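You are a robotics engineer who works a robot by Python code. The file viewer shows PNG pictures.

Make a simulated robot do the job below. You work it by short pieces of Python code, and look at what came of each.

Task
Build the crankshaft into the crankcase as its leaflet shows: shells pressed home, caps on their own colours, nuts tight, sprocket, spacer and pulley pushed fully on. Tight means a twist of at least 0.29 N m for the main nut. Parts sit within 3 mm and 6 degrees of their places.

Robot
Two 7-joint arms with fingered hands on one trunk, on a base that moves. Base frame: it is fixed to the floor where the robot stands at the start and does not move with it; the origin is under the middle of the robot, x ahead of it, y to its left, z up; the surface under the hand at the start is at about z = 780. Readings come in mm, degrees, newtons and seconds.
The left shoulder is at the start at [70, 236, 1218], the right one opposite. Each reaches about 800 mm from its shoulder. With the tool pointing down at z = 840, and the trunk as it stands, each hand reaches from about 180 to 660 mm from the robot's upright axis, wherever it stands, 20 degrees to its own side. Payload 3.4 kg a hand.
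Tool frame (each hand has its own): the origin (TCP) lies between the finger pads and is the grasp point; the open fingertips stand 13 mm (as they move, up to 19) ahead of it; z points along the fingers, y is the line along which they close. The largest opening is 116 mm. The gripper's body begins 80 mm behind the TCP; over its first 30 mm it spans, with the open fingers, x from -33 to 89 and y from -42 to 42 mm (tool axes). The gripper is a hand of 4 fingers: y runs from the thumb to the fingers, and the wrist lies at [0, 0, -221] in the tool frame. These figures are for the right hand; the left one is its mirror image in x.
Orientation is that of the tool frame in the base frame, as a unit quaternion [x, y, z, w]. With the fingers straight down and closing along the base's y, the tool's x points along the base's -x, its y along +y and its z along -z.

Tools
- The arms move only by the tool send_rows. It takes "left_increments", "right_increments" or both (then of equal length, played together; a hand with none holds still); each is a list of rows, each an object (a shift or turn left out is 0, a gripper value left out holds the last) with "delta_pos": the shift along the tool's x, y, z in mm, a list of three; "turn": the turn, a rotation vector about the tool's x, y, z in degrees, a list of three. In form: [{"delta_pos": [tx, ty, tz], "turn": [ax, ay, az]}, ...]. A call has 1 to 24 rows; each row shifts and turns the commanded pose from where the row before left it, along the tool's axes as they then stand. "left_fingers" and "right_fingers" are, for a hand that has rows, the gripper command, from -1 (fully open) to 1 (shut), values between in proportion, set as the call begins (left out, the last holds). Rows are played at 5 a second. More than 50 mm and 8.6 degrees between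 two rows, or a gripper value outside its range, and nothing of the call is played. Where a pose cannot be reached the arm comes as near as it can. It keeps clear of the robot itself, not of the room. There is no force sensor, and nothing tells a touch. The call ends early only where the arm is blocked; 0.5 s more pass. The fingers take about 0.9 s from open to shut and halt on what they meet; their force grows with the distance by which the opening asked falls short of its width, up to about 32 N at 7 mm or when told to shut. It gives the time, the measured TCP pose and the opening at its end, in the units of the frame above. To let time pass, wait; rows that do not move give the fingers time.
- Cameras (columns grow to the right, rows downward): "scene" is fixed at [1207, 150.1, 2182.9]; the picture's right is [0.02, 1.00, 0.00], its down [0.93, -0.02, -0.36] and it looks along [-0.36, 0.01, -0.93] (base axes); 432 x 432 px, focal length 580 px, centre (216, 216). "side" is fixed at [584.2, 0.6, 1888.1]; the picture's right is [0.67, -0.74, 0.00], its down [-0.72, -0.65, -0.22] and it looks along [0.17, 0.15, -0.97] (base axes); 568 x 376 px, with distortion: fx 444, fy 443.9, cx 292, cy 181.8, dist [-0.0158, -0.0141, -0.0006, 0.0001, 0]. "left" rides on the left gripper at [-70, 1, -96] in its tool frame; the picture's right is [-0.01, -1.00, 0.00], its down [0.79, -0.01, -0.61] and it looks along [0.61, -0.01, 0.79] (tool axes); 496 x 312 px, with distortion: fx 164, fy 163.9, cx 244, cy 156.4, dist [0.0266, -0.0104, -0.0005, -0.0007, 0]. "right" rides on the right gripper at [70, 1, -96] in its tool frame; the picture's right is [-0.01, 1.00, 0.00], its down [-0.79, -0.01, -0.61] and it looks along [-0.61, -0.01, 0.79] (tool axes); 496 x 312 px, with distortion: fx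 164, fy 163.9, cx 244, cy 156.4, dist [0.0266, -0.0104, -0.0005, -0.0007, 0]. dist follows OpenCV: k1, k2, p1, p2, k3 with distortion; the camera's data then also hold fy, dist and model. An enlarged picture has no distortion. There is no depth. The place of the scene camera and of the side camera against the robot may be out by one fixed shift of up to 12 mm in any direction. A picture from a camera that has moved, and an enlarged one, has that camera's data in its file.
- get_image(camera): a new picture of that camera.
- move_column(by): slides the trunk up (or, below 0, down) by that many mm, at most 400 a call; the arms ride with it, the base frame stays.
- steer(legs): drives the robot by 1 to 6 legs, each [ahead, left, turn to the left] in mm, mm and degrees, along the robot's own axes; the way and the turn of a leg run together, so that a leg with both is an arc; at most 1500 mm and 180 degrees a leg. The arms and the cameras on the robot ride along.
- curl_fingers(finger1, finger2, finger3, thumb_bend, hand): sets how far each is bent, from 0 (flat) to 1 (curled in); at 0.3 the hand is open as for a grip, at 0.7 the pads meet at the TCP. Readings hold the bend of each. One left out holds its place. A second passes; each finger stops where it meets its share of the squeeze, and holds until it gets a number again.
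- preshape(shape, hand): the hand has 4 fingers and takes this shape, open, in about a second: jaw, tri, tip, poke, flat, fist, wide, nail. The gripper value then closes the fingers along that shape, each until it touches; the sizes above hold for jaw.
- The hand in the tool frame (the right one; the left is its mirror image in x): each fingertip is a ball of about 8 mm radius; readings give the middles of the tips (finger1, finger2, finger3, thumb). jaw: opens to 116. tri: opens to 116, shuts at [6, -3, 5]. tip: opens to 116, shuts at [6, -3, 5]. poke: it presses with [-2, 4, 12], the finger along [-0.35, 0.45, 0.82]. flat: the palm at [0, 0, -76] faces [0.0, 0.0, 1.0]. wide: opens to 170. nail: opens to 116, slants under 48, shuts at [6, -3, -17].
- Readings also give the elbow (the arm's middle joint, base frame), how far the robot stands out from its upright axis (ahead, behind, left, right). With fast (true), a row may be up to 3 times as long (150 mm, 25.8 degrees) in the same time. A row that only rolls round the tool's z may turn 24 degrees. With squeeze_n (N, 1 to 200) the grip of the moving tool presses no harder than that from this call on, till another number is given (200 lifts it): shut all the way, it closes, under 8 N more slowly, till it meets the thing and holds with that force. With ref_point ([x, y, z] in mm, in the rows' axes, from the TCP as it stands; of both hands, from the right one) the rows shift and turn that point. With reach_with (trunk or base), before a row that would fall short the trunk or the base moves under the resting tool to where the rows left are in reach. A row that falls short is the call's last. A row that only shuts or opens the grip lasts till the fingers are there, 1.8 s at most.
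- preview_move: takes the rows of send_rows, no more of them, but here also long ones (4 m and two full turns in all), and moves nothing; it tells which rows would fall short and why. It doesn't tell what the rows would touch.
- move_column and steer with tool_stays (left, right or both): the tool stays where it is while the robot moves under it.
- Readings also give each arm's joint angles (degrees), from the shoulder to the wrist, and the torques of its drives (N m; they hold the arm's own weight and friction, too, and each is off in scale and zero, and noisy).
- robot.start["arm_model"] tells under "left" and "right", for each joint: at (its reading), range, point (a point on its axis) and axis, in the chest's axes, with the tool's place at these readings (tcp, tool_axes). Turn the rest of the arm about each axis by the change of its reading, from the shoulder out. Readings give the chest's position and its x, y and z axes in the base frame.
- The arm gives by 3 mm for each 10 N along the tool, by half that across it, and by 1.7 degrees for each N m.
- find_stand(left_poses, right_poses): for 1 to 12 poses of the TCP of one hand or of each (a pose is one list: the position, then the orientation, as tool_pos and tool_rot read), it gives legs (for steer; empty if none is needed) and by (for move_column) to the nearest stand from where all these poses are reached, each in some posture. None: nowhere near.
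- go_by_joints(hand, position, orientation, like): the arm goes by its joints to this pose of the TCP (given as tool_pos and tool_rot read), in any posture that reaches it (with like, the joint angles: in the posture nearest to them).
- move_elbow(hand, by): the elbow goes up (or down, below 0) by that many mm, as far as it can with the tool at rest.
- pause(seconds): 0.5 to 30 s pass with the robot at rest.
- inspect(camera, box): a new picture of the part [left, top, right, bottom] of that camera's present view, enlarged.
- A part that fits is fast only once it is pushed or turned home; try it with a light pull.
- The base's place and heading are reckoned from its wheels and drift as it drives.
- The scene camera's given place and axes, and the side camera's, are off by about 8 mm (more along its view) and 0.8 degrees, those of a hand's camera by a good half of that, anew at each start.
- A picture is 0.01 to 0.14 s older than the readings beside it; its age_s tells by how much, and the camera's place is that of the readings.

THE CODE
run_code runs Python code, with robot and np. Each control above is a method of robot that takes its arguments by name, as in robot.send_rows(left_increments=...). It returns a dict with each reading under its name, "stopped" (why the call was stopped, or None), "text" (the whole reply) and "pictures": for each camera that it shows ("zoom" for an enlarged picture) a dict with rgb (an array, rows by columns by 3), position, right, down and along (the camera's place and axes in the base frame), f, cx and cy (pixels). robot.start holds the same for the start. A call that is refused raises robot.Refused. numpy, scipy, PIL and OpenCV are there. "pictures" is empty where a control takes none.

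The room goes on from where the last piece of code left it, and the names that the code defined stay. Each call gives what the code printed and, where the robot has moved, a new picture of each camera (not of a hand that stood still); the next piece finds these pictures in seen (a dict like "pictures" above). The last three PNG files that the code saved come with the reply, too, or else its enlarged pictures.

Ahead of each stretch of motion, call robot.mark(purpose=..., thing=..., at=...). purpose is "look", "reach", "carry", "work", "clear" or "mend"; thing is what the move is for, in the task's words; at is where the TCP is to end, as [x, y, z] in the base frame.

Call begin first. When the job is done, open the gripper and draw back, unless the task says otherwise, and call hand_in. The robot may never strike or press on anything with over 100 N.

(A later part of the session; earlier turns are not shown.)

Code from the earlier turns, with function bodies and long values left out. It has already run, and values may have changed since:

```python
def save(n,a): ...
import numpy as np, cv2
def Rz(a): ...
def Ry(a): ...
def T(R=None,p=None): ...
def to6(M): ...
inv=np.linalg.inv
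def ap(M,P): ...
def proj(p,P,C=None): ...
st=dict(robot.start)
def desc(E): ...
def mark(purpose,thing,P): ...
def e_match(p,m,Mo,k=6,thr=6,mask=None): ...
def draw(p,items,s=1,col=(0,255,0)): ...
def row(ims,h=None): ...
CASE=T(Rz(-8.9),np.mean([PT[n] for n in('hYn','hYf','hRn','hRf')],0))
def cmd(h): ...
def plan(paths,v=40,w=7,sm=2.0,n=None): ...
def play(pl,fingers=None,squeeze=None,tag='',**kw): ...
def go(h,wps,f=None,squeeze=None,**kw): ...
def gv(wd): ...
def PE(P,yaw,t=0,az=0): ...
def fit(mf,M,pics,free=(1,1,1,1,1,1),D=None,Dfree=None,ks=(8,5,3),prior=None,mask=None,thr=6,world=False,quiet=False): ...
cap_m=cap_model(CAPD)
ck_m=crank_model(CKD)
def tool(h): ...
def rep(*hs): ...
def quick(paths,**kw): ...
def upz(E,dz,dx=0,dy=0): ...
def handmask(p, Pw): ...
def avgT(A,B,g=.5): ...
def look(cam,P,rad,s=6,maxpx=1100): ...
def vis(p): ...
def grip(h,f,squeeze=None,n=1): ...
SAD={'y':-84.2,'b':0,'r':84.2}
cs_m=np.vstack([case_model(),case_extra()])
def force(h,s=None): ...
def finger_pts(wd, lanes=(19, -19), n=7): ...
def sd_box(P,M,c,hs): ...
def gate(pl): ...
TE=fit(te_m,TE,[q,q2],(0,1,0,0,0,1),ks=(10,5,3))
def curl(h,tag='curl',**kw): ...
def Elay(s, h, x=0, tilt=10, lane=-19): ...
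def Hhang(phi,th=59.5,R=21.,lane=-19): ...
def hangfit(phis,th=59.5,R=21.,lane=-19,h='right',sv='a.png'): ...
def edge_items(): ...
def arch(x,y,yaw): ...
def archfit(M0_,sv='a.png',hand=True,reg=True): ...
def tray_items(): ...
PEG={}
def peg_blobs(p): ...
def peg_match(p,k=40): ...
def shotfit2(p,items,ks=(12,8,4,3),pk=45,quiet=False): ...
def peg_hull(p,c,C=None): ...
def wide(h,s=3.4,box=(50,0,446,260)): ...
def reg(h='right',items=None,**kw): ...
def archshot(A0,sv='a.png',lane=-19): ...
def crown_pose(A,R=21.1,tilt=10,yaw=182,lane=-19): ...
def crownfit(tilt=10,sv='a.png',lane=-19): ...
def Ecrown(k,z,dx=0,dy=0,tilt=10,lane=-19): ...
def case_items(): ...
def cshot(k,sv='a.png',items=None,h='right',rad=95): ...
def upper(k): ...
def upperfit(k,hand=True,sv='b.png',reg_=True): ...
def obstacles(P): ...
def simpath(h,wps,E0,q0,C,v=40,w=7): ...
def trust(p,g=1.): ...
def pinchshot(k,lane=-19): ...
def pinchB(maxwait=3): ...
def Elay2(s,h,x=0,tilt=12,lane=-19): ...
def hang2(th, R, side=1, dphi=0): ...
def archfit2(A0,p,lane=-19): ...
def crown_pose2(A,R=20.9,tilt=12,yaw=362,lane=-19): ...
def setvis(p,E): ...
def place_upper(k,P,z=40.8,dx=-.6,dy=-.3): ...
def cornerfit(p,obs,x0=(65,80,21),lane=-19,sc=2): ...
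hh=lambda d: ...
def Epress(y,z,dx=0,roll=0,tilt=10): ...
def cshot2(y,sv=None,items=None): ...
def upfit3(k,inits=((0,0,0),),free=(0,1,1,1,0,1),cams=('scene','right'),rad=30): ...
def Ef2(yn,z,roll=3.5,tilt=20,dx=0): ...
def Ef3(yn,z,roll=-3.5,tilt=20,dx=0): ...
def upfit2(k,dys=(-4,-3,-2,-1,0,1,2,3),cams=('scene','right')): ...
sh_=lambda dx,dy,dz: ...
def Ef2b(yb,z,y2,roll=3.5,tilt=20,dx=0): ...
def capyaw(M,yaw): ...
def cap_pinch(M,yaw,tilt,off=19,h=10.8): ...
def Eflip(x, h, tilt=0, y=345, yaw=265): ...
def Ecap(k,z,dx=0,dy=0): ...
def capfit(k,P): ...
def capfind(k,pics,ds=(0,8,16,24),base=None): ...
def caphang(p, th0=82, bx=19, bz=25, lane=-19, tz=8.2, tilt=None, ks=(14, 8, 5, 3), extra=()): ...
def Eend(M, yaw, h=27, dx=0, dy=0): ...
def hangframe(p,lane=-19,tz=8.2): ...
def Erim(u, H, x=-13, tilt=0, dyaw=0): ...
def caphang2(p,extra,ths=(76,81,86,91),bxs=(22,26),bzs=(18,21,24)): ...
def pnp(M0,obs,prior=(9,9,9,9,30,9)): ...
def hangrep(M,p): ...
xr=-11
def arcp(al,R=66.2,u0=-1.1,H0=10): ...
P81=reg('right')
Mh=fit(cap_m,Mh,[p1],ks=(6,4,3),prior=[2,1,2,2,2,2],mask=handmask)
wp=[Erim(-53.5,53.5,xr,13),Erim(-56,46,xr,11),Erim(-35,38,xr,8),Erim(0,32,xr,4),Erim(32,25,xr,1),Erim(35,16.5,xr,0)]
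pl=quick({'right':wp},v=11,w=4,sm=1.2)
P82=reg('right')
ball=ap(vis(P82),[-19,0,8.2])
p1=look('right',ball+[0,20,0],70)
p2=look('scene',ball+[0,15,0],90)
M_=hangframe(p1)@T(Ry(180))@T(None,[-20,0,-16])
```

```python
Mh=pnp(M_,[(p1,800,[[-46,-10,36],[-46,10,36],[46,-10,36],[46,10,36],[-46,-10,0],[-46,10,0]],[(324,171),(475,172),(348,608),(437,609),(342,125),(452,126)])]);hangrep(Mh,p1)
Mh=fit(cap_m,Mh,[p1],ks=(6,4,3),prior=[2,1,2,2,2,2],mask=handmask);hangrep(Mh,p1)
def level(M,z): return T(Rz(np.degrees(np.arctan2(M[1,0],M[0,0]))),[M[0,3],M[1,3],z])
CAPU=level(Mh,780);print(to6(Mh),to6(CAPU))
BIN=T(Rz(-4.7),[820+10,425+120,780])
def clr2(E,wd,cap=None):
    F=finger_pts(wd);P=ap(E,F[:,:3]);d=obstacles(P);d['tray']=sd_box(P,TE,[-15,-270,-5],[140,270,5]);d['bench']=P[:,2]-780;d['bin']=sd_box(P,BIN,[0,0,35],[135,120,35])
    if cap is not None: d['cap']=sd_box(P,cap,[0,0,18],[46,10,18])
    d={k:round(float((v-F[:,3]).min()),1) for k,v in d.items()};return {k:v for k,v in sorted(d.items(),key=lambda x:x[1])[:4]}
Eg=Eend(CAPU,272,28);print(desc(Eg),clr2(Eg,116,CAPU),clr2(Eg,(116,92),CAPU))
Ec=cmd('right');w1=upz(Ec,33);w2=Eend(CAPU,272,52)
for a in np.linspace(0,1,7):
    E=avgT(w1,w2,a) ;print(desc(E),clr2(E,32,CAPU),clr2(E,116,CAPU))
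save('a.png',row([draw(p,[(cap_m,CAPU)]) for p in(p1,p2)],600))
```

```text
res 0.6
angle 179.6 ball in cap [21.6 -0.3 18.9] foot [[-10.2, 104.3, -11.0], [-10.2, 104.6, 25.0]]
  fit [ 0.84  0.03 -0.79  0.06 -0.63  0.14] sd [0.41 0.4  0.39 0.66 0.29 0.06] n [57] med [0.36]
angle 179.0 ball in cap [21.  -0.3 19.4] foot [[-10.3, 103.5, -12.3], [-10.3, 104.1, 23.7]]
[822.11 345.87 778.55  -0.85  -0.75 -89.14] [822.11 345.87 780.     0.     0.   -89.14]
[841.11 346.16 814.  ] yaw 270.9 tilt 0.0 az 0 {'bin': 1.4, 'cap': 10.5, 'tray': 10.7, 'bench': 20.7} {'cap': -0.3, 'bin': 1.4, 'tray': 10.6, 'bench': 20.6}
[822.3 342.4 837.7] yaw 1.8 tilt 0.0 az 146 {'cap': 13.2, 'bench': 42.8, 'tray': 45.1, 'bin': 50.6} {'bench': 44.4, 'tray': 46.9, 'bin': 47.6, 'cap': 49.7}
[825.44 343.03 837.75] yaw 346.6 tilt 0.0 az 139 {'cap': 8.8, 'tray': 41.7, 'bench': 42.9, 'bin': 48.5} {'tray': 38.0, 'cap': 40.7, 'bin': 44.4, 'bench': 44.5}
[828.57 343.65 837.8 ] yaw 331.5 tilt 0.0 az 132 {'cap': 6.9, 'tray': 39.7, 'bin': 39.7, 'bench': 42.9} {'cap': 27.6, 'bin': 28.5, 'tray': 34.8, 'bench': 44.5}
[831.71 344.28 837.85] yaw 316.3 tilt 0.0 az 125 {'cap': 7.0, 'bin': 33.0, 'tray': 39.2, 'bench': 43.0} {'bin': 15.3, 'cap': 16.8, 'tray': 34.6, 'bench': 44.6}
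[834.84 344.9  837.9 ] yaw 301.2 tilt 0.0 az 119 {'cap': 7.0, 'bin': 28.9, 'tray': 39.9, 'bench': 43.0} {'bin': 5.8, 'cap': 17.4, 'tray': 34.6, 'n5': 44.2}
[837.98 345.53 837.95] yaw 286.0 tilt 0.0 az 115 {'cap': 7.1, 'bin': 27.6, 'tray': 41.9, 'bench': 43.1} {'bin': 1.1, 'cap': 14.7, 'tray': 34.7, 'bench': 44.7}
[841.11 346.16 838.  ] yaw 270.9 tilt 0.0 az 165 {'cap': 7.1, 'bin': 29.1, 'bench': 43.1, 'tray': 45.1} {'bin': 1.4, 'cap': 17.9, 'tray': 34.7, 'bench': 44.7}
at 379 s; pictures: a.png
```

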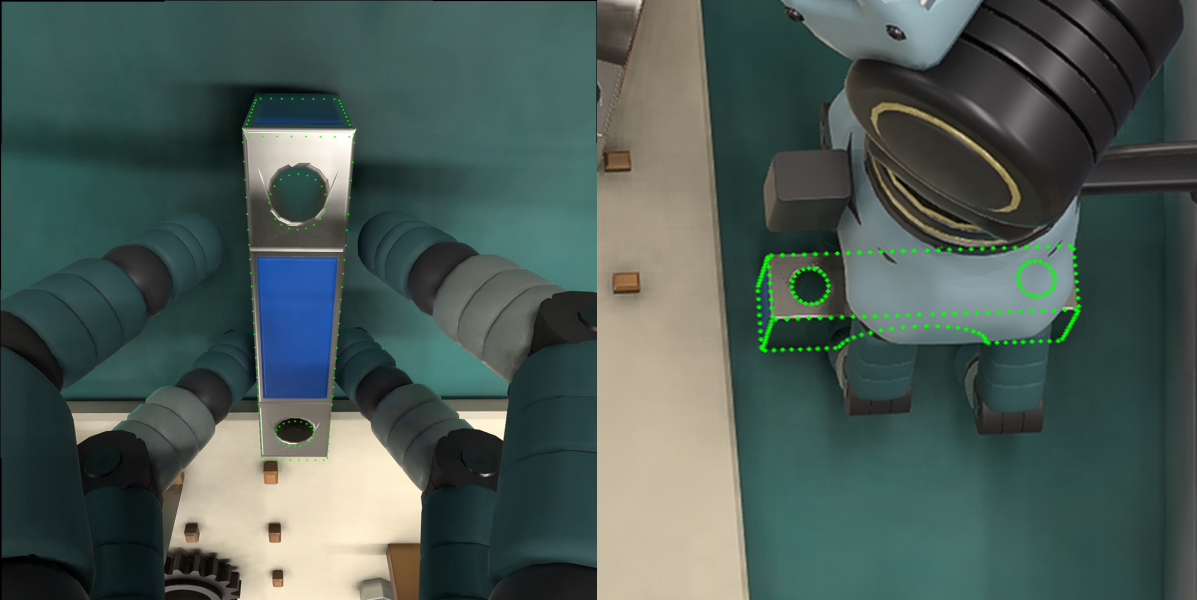

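```python
CAPU=level(Mh,779)
mark('reach','blue cap',Eend(CAPU,272,27)[:3,3])
Ec=cmd('right');w1=upz(Ec,35);w2=Eend(CAPU,272,52)
pl=plan({'right':[w1,avgT(w1,w2,.25)]},v=14,w=7,sm=1);pl['right']=[Ec,Ec]+pl['right'];assert gate(pl)
play(pl,{'right':gv(36)});print(st['right_fingertips'])
pl=quick({'right':[w2,Eend(CAPU,272,44)]},v=12,w=7.5,sm=1);assert gate(pl)
play(pl,{'right':gv(104)});rep('right');print(st['right_fingertips'])
def capshot(M,items=(),rad=75,sv='a.png'):
    p=look('right',ap(M,[0,0,18]),rad);Mr=fit(cap_m,M,[p],ks=(16,10,6,3),prior=[3,3,3,.5,.5,1],mask=handmask)
    if sv: save(sv,cv2.resize(draw(p,[(cap_m,Mr)]+list(items)),None,fx=.9,fy=.9))
    print('cap in tool',to6(inv(vis(p))@Mr));return p,Mr
p,Mr=capshot(CAPU)
```

```text
[[18.8, 25.9, 5.3], [-19.2, 25.9, 5.6], [-19.7, -26.0, 4.8], [19.1, -26.1, 4.3]]
right 11 rows; min leaf 179 max err 0.0 end [  75   53 -127   42  -55   52  -43] [ 657.  178. 1226.] margin [ 92  76  19  40 100  63  72]
right [839.63 348.77 832.69] yaw 270.8 tilt 0.1 az -130 w 103.9 q [  75   55 -125   44  -58   52  -41] elbow [ 660.  177. 1230.] leaf 183 lag [-1.44 -2.64 -3.69 -0.11 -0.09  0.1 ] t 384.5 cz 1291.1
[[19.3, 59.8, 5.9], [-18.9, 60.3, 5.2], [-18.9, -59.8, 4.2], [19.5, -59.8, 4.3]]
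  fit [-0.2   0.54  1.63  1.23  0.75 -0.79] sd [0.2  0.37 0.18 0.49 0.44 0.35] n [67] med [0.38]
cap in tool [ -16.92    2.36   52.09 -125.43 -126.95    0.5 ]
at 384 s; pictures: scene, right, side, a.png
```

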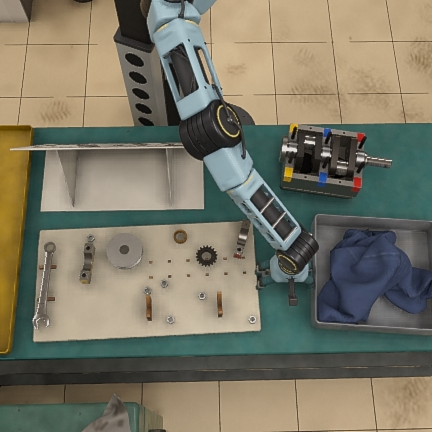

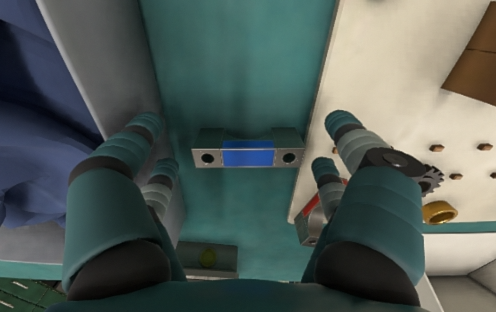

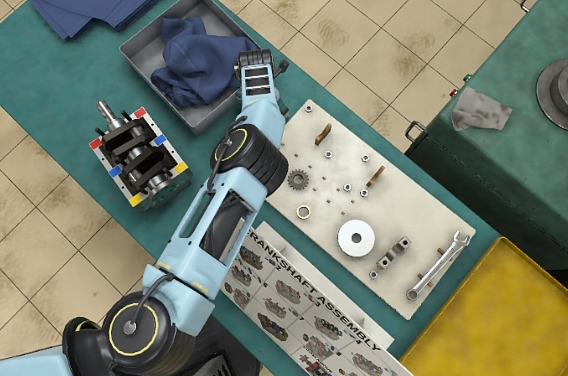

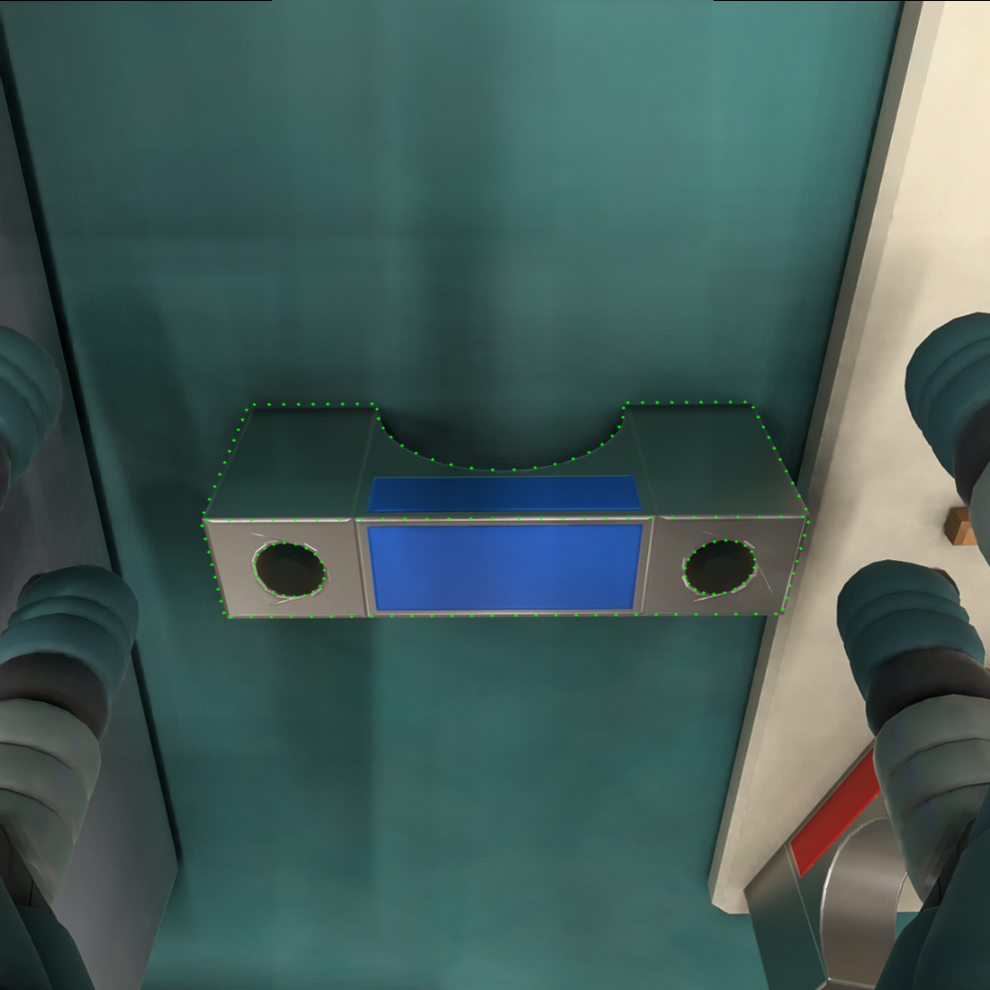

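```python
go('right',[cmd('right')@T(None,[1.8,1.9,19])],v=10,sm=1)
p,Mr=capshot(CAPU,sv=None)
d=to6(inv(vis(p))@Mr)[:3]-[-19,0,33];print(d)
assert np.abs(d).max()<2.2
curl('right',finger2=.7,finger3=.7);print(st['right_fingertips'],st['right_bend'],st['clock'])
p,Mr=capshot(CAPU)
```

```text
fit [ 0.82  0.41  1.29  0.43 -0.11  0.03] sd [0.12 0.31 0.14 0.41 0.3  0.31] n [69] med [0.51]
cap in tool [ -20.68    1.13   32.55 -127.15 -127.01    0.52]
[-1.68  1.13 -0.45]
[[19.3, 59.8, 5.9], [-18.8, 51.9, 6.4], [-19.1, -50.9, 7.5], [19.5, -59.8, 4.3]] [0.34, 0.39, 0.4, 0.35] 386.4
  fit [ 0.25  0.33  1.29  0.42 -0.14  0.13] sd [0.13 0.37 0.16 0.43 0.36 0.37] n [60] med [0.44]
cap in tool [ -20.76    0.46   32.6  -127.23 -127.      0.54]
at 386 s; pictures: scene, right, side, a.png
```

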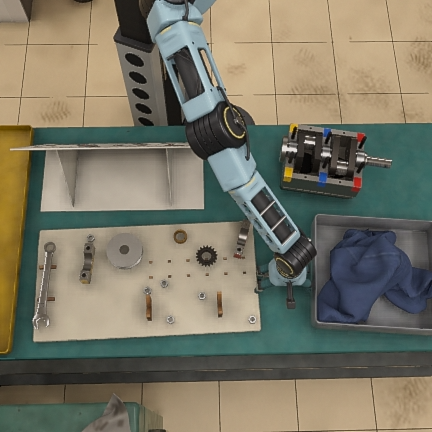

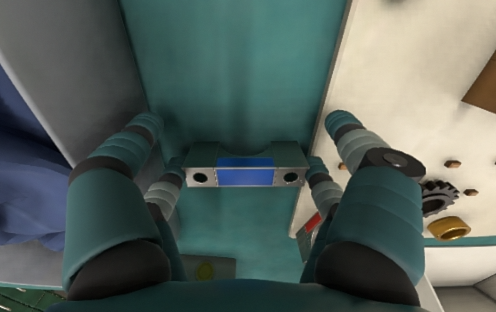

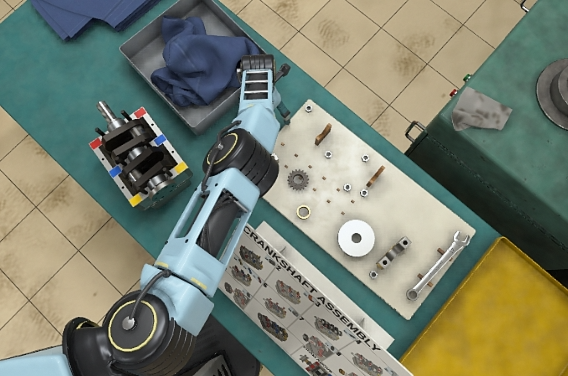

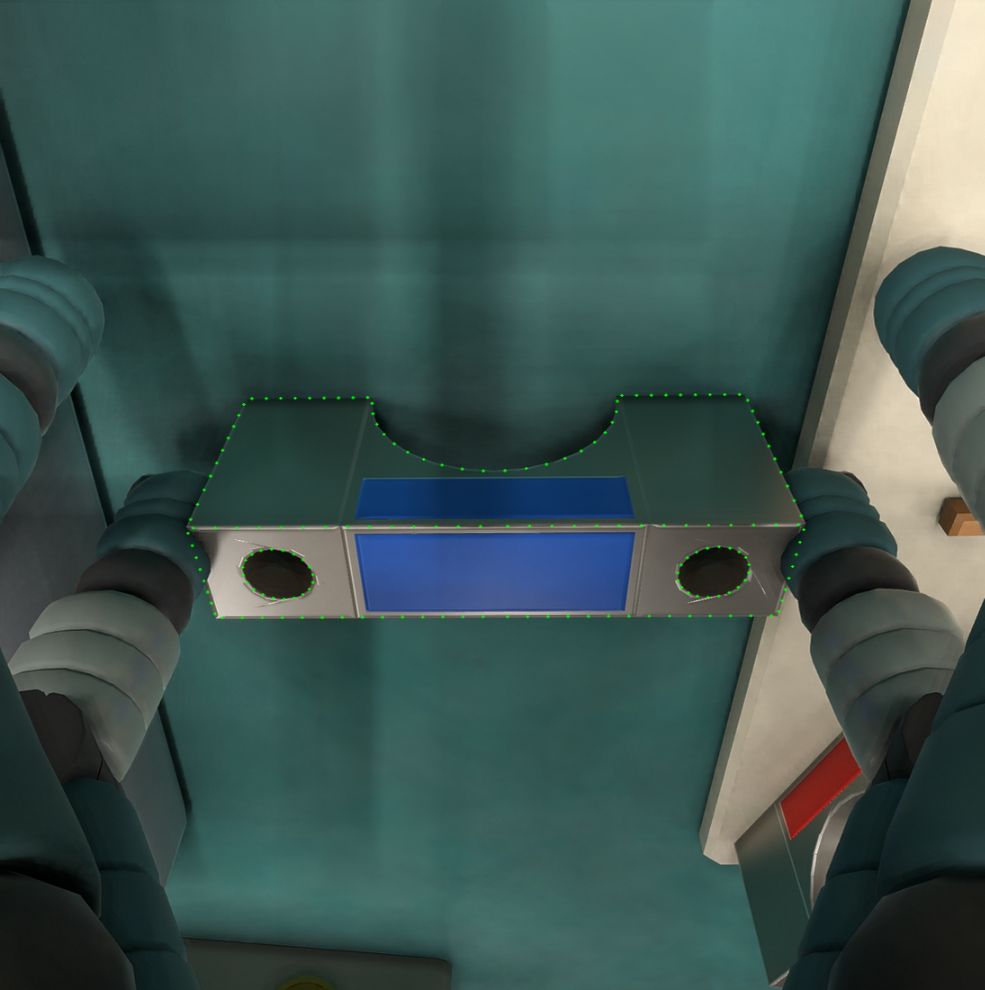

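```python
REL=inv(vis(p))@Mr
def capat(k,z,dx=0,dy=0,yaw=350,R=None):
    R=REL if R is None else R
    c=[CASE@T(Rz(a),[dx,SAD[k]+dy,z])@inv(R) for a in(0,180)]
    return min(c,key=lambda E:abs((np.degrees(np.arctan2(E[1,1],E[0,1]))-yaw+180)%360-180))
REL=T(np.round(REL[:3,:3]),REL[:3,3]);Ec=cmd('right')
E1=capat('b',62);print(desc(E1))
mark('carry','blue cap',capat('b',0)[:3,3])
go('right',[upz(Ec,22)],v=12,sm=1);print(st['right_fingertips'])
p,Mr=capshot(vis(p)@T(None,[0,0,-21])@REL,sv=None)
assert abs((inv(vis(p))@Mr)[2,3]-REL[2,3])<3
wp=[upz(Ec,110,-15,0),PE([690,400,1020],315),upz(E1,14,10,0),E1]
pl=quick({'right':wp},v=34,w=6,sm=2);assert gate(pl)
play(pl);rep('right')
def capreg(k,sv='a.png',extra=()):
    p=look('right',ap(CASE,[[-75,SAD[k]-90,0],[75,SAD[k]-90,0],[-75,SAD[k]+80,0],[75,SAD[k]+80,0]]),12,5,1500)
    it=[(cs_m,CASE),(ck_m,CASE@T(None,[0,-.7,-.6]))]+[(cap_m,CASE@T(None,[0,SAD[j],0])) for j in CAPS_ON]
    Mc=fit(cap_m,vis(p)@REL,[p],ks=(10,6,3),prior=[2,2,2,3,1,1],mask=handmask,quiet=True);R=inv(vis(p))@Mc
    hull=cv2.convexHull(proj(p,ap(Mc,np.array([[a,b,c] for a in(-47,47) for b in(-11,11) for c in(-.5,37)],float))).astype(np.float32))
    m=np.zeros(p['rgb'].shape[:2],np.uint8);cv2.fillConvexPoly(m,hull.astype(np.int32),1);handmask(p,ap(CASE,[[0,0,0]]));h0=p['_hm'].copy();p['_hm']=h0|m
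    shotfit2(p,it,pk=0);p['_hm']=h0;Mc=vis(p)@R
    S=inv(CASE@T(None,[0,SAD[k],0]))@Mc
    if S[0,0]<0: S=S@T(Rz(180))
    print('cap in tool',R[:3,3].round(2),'cap vs seat',to6(S),'lag',to6(inv(cmd('right'))@vis(p)))
    if sv: save(sv,draw(p,it+[(cap_m,Mc)]))
    return p,R,S
CAPS_ON=[]
p,R,S=capreg('b')
```

```text
[549.28 482.74 994.69] yaw 350.0 tilt 0.0 az 122
[[19.3, 59.8, 5.9], [-18.8, 51.9, 6.4], [-19.1, -50.9, 7.5], [19.5, -59.8, 4.3]]
  fit [-1.37  4.3   4.18 -0.04 -0.05 -0.37] sd [0.21 0.48 0.43 0.48 0.44 0.41] n [12] med [0.72]
cap in tool [-15.97  -0.3   28.17 126.89 127.44   0.11]
Traceback (most recent call last):
  File "code214", line 11, in <module>
    assert abs((inv(vis(p))@Mr)[2,3]-REL[2,3])<3
           ^^^^^^^^^^^^^^^^^^^^^^^^^^^^^^^^^^^^^
AssertionError
at 388 s; pictures: scene, right, side, 3104_zoom.png, 3105_zoom.png, 3106_zoom.png
```

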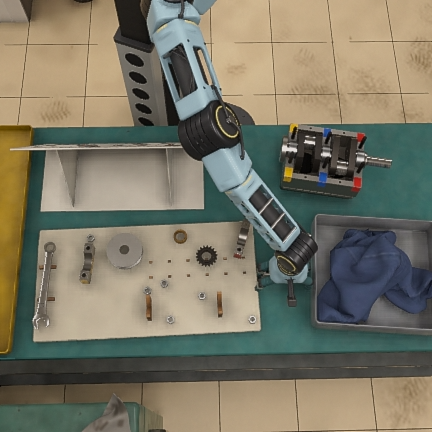

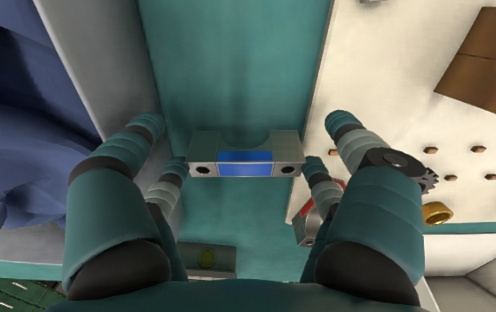

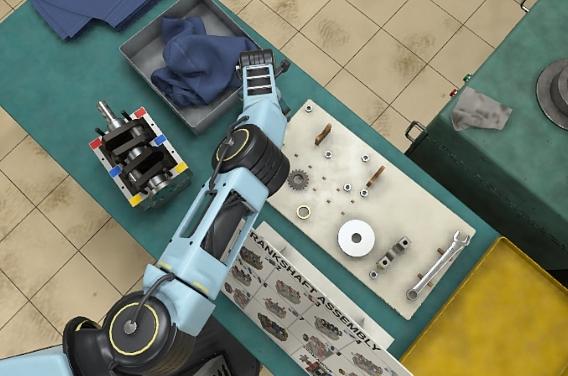

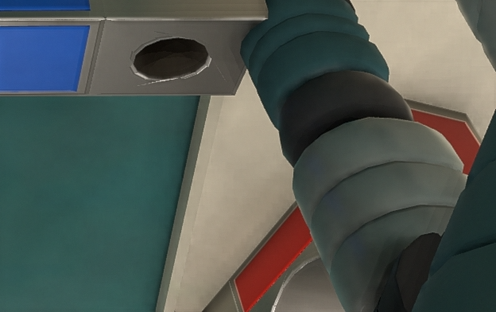

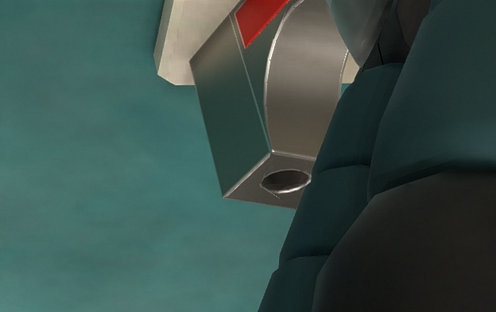

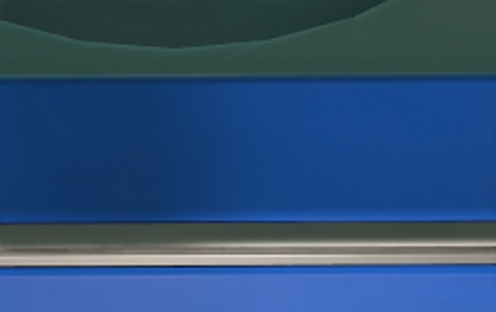

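```python
def relfind(p,R0,ths=(-24,-16,-8,0,8,16,24),piv=(-19,0,7)):
    out=[];E=vis(p)
    for th in ths:
        M=E@T(None,piv)@T(Ry(th))@T(None,-np.array(piv,float))@R0
        M=fit(cap_m,M,[p],ks=(14,9,5,3),prior=[2,2,2,6,1,1],mask=handmask,quiet=True);out.append((len(e_match(p,cap_m,M,1.5,6,handmask)[0]),M))
    n,M=max(out,key=lambda x:x[0]);print([o[0] for o in out],'lean',np.degrees(np.arccos(M[2,2])).round(1),'cap z in tool',(inv(E)@M)[:3,2].round(3),'ball in cap',ap(inv(M)@E,piv).round(1));return M
Mr=relfind(p,REL);save('a.png',draw(p,[(cap_m,Mr)]))
```

```text
[23, 31, 23, 12, 12, 9, 11] lean 3.5 cap z in tool [ 0.06 -0.   -1.  ] ball in cap [-0.5 -0.1 27.9]
at 388 s; pictures: a.png
```

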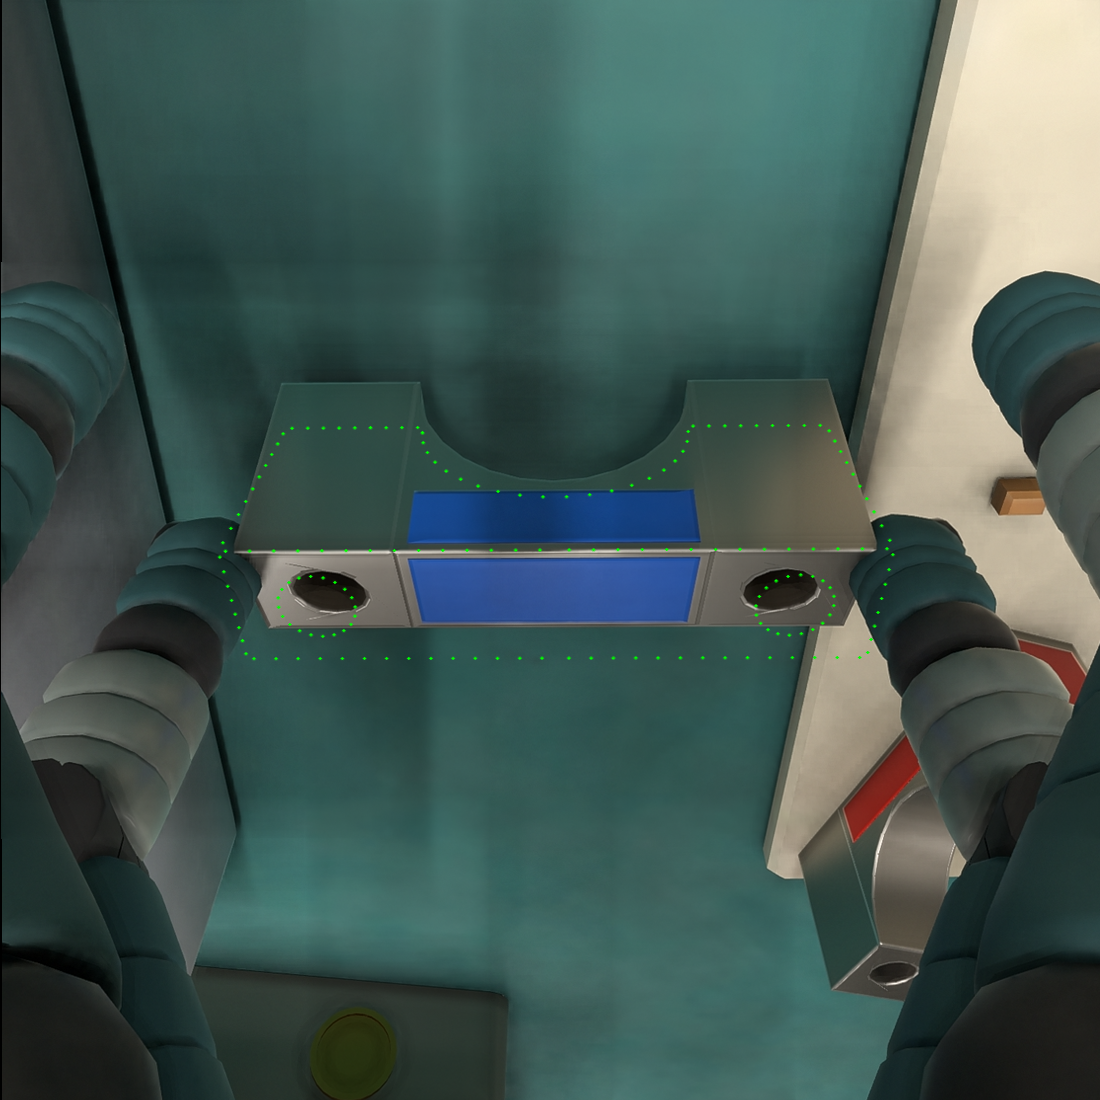

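```python
def pnp_auto(M,p,h_,uv,Pm):
    Pm=np.array(Pm,float);uv=np.array(uv,float);best_=None
    for sx in(1,-1):
        for sy in(1,-1):
            Q=Pm*[sx,sy,1];e=np.abs(proj(p,ap(M,Q))-uv*p['rgb'].shape[0]/h_).sum()
            if best_ is None or e<best_[0]: best_=(e,Q)
    return pnp(M,[(p,h_,best_[1],uv)],prior=(9,9,9,30,30,9))
C6=[[-46,10,0],[46,10,0],[-46,10,36],[46,10,36],[-46,-10,36],[46,-10,36]]
Mr=pnp_auto(Mr,p,1100,[(282,383),(828,379),(235,553),(876,550),(269,628),(846,626)],C6)
def leanrep(M,p,piv=(-19,0,7)): E=vis(p);print('lean',np.degrees(np.arccos(M[2,2])).round(1),'cap z in tool',(inv(E)@M)[:3,2].round(3),'origin',(inv(E)@M)[:3,3].round(1),'ball in cap',ap(inv(M)@E,piv).round(1))
leanrep(Mr,p)
Mr=fit(cap_m,Mr,[p],ks=(5,3),prior=[1,1,1,2,1,1],mask=handmask);leanrep(Mr,p)
save('a.png',draw(p,[(cap_m,Mr)]))
```

```text
res 2.5
lean 13.6 cap z in tool [-0.23 -0.   -0.97] origin [-13.7   0.5  41.1] ball in cap [-0.4  2.7 34.4]
  fit [-0.03  0.58 -0.14  1.05  0.04 -0.13] sd [0.11 0.28 0.13 0.28 0.31 0.45] n [73] med [0.3]
lean 14.6 cap z in tool [-0.25 -0.   -0.97] origin [-13.1   0.5  41.1] ball in cap [-0.4  2.8 34.5]
at 388 s; pictures: a.png
```

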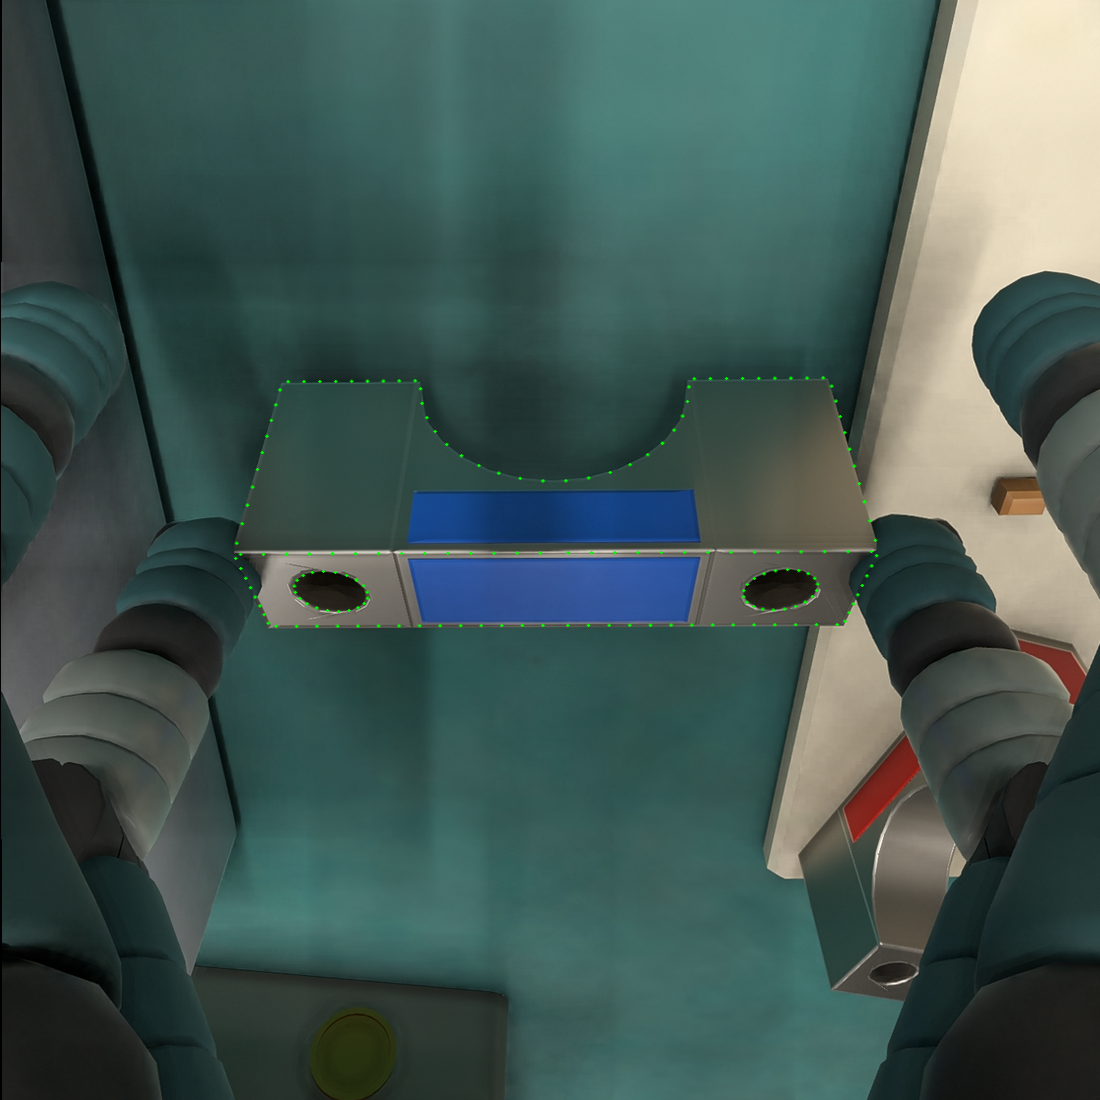

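```python
Ec=cmd('right');mark('mend','blue cap',(Ec@T(None,[8,0,14]))[:3,3])
go('right',[Ec@T(None,[0,0,10.5]),Ec@T(None,[4,0,13]),Ec@T(None,[8,0,14])],v=6,sm=.8);print(st['right_fingertips'],force('right').round(1))
p=look('right',ap(tool('right'),[-19,0,20]),75)
Mr=relfind(p,T(REL[:3,:3],[-21.5,.5,41.5]),ths=(0,4,8,12));leanrep(Mr,p);save('a.png',draw(p,[(cap_m,Mr)]))
```

```text
[[19.3, 59.8, 5.9], [-18.8, 51.9, 6.4], [-19.1, -50.9, 7.5], [19.5, -59.8, 4.3]] [ 0.2  0.1  0.6 -0.1 -0.  -0. ]
[61, 61, 67, 67] lean 6.2 cap z in tool [-0.11 -0.   -0.99] ball in cap [-0.2  2.5 33.3]
lean 6.2 cap z in tool [-0.11 -0.   -0.99] origin [-17.9   0.3  40.4] ball in cap [-0.2  2.5 33.3]
at 389 s; pictures: scene, right, side, a.png
```

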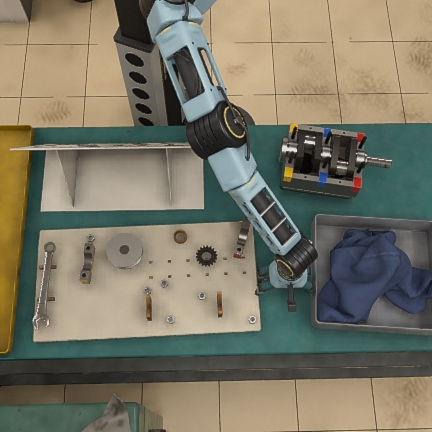

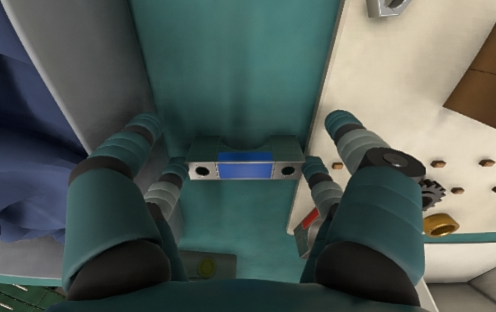

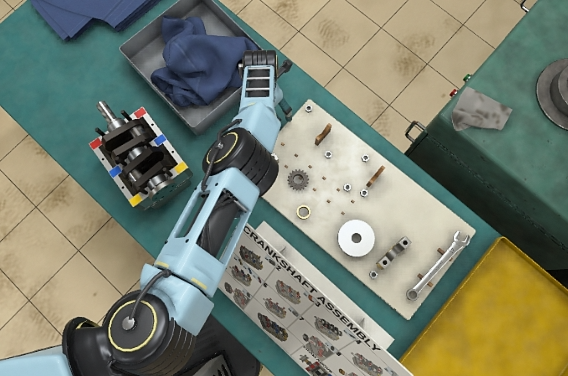

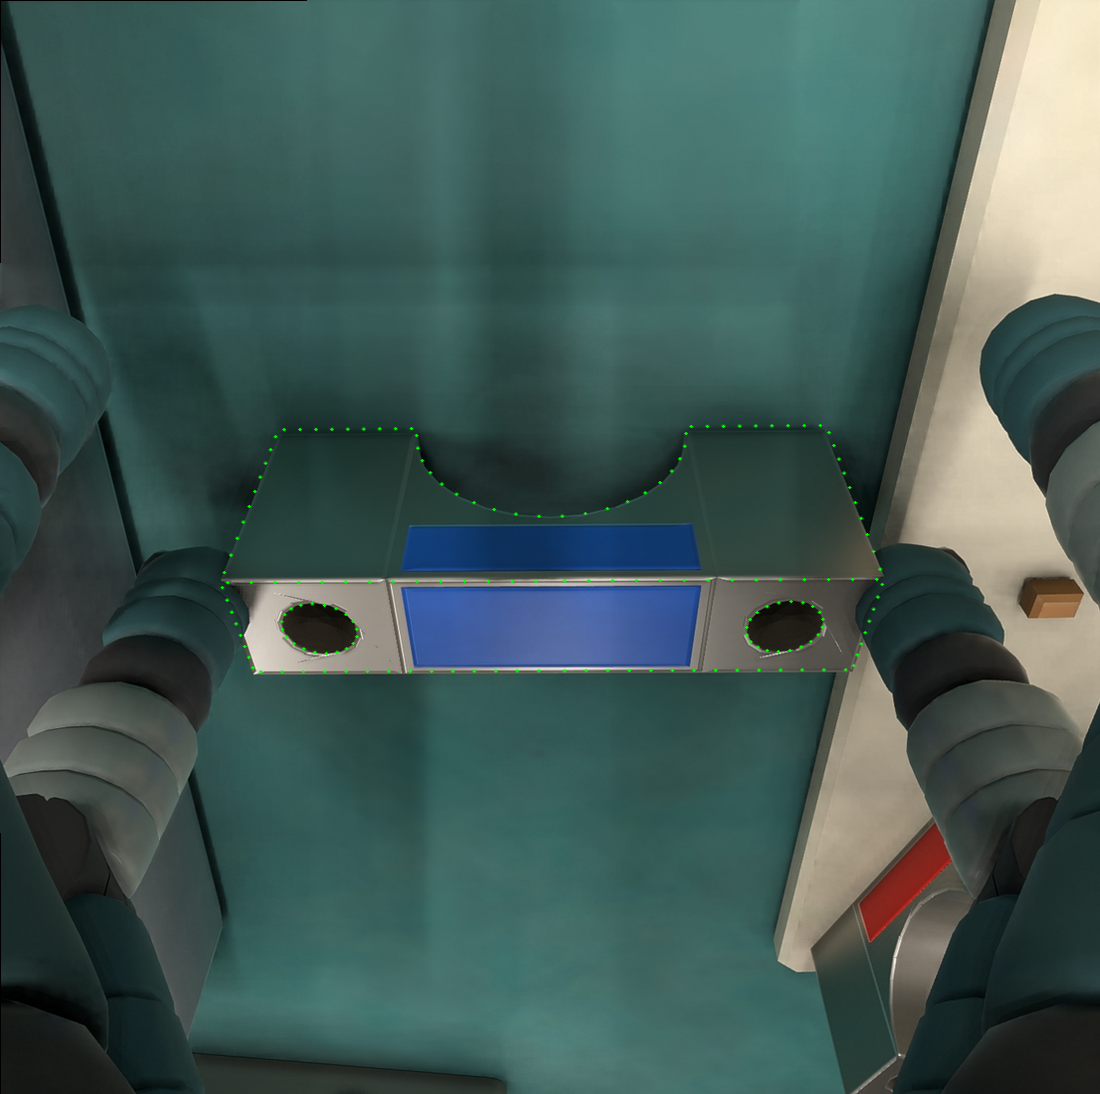

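```python
CAPU=level(Mr,779.5);print(to6(CAPU))
def Eside(M,yaw,h=38,dx=0,dy=0):
    a=np.degrees(np.arctan2(M[1,1],M[0,1]));a+=180*np.round((yaw-a)/180);return PE(ap(M,[dx,dy,h]),a)
Ec=cmd('right');w1=upz(Ec,17);w2=Eside(CAPU,181,57)
print([clr2(avgT(w1,w2,a),w_,CAPU) for a,w_ in((0,104),(.2,90),(.4,60),(.7,40),(1,40))])
mark('mend','blue cap',Eside(CAPU,181)[:3,3])
pl=plan({'right':[w1]},v=12,sm=.8);pl['right']=[Ec]+pl['right'];play(pl,{'right':gv(104)})
pl=quick({'right':[w2,Eside(CAPU,181,50)]},v=12,w=7.5,sm=1.2);assert gate(pl)
play(pl,{'right':gv(40)});rep('right')
p,Mr=capshot(CAPU)
```

```text
[831.81 347.4  779.5    0.     0.   -89.21]
[{'bin': 8.2, 'cap': 9.7, 'tray': 31.7, 'bench': 41.7}, {'cap': 8.7, 'bin': 11.8, 'tray': 31.8, 'bench': 41.8}, {'cap': 5.7, 'bin': 20.5, 'tray': 32.7, 'bench': 41.2}, {'cap': 5.8, 'bin': 31.1, 'tray': 39.3, 'bench': 41.3}, {'cap': 15.8, 'bench': 41.7, 'bin': 45.2, 'tray': 47.3}]
right 14 rows; min leaf 177 max err 0.0 end [  79   54 -134   47  -53   49   49] [ 660.  177. 1237.] margin [ 90  76  13  37 107  61 123]
right [830.57 350.11 832.82] yaw 180.9 tilt 0.3 az -148 w 40.4 q [  77   56 -126   49  -60   51   52] elbow [ 662.  167. 1236.] leaf 185 lag [-2.73  1.2  -3.32 -0.26  0.16 -0.15] t 394.1 cz 1290.5
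  fit [ 0.33 -0.54 -0.76  0.04  0.04  0.05] sd [0.28 0.28 0.32 0.45 0.29 0.09] n [59] med [0.31]
cap in tool [   2.91   -0.89   54.09 -179.7    -0.15   -0.32]
at 394 s; pictures: scene, right, side, a.png
```

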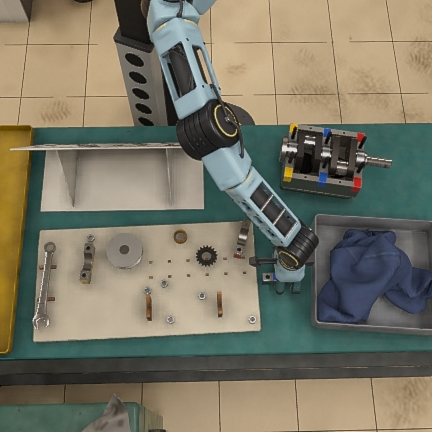

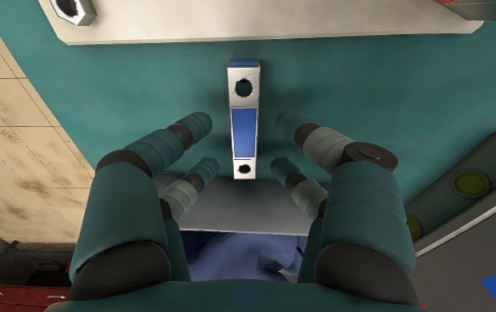

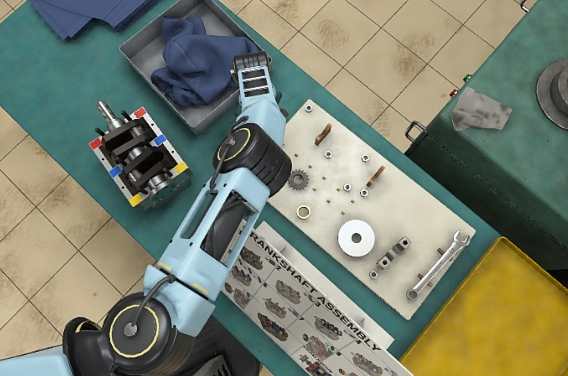

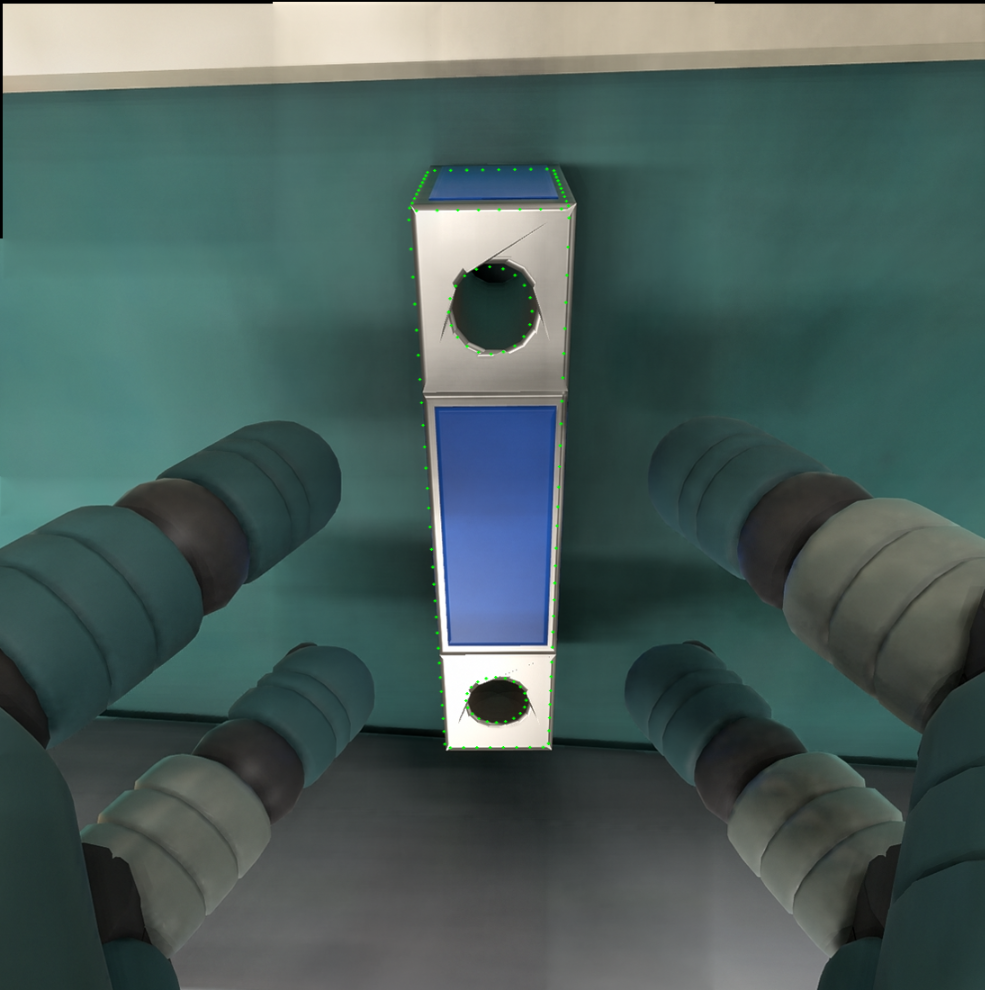

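```python
go('right',[cmd('right')@T(None,[2.2,-.6,16.3])],v=9,sm=.8)
p,Mr=capshot(CAPU,sv=None);assert abs((inv(vis(p))@Mr)[2,3]-37.5)<2
grip('right',1,squeeze=200);print(st['right_fingertips'],st['right_grip_width'])
p,Mr=capshot(CAPU,sv=None);REL=inv(vis(p))@Mr
mark('carry','blue cap',capat('b',0,yaw=260)[:3,3])
Ec=cmd('right');go('right',[upz(Ec,25)],v=10,sm=1);print(st['right_fingertips'])
p=look('right',ap(tool('right'),[0,0,20]),75);Mr=fit(cap_m,vis(p)@REL,[p],ks=(16,10,6,3),prior=[3,3,4,1,1,1],mask=handmask);leanrep(Mr,p,(0,0,8));save('a.png',draw(p,[(cap_m,Mr)]))
```

```text
fit [-0.29 -0.64 -0.39  0.09  0.69 -0.14] sd [0.33 0.32 0.32 0.51 0.33 0.07] n [62] med [0.27]
cap in tool [   0.05   -0.21   38.62 -179.62   -0.43   -1.25]
[[18.6, 15.9, 4.3], [-19.3, 15.1, 4.3], [-19.2, -14.0, 3.4], [18.7, -13.9, 2.4]] 16.9
  fit [-0.03 -1.17 -0.26  0.05  0.2   0.24] sd [0.33 0.28 0.34 0.45 0.32 0.1 ] n [55] med [0.3]
cap in tool [   0.47   -0.54   37.62 -179.64    0.07   -0.45]
[[18.6, 15.9, 4.3], [-19.3, 15.1, 4.3], [-19.2, -14.0, 3.4], [18.7, -13.9, 2.4]]
  fit [-1.2   0.41 -1.6   1.6   0.89  0.26] sd [0.45 0.29 0.48 0.44 0.44 0.08] n [70] med [0.6]
lean 2.0 cap z in tool [ 0.02  0.03 -1.  ] origin [-0.7 -1.  39.2] ball in cap [ 0.1  0.1 31.2]
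at 398 s; pictures: scene, right, side, a.png
```

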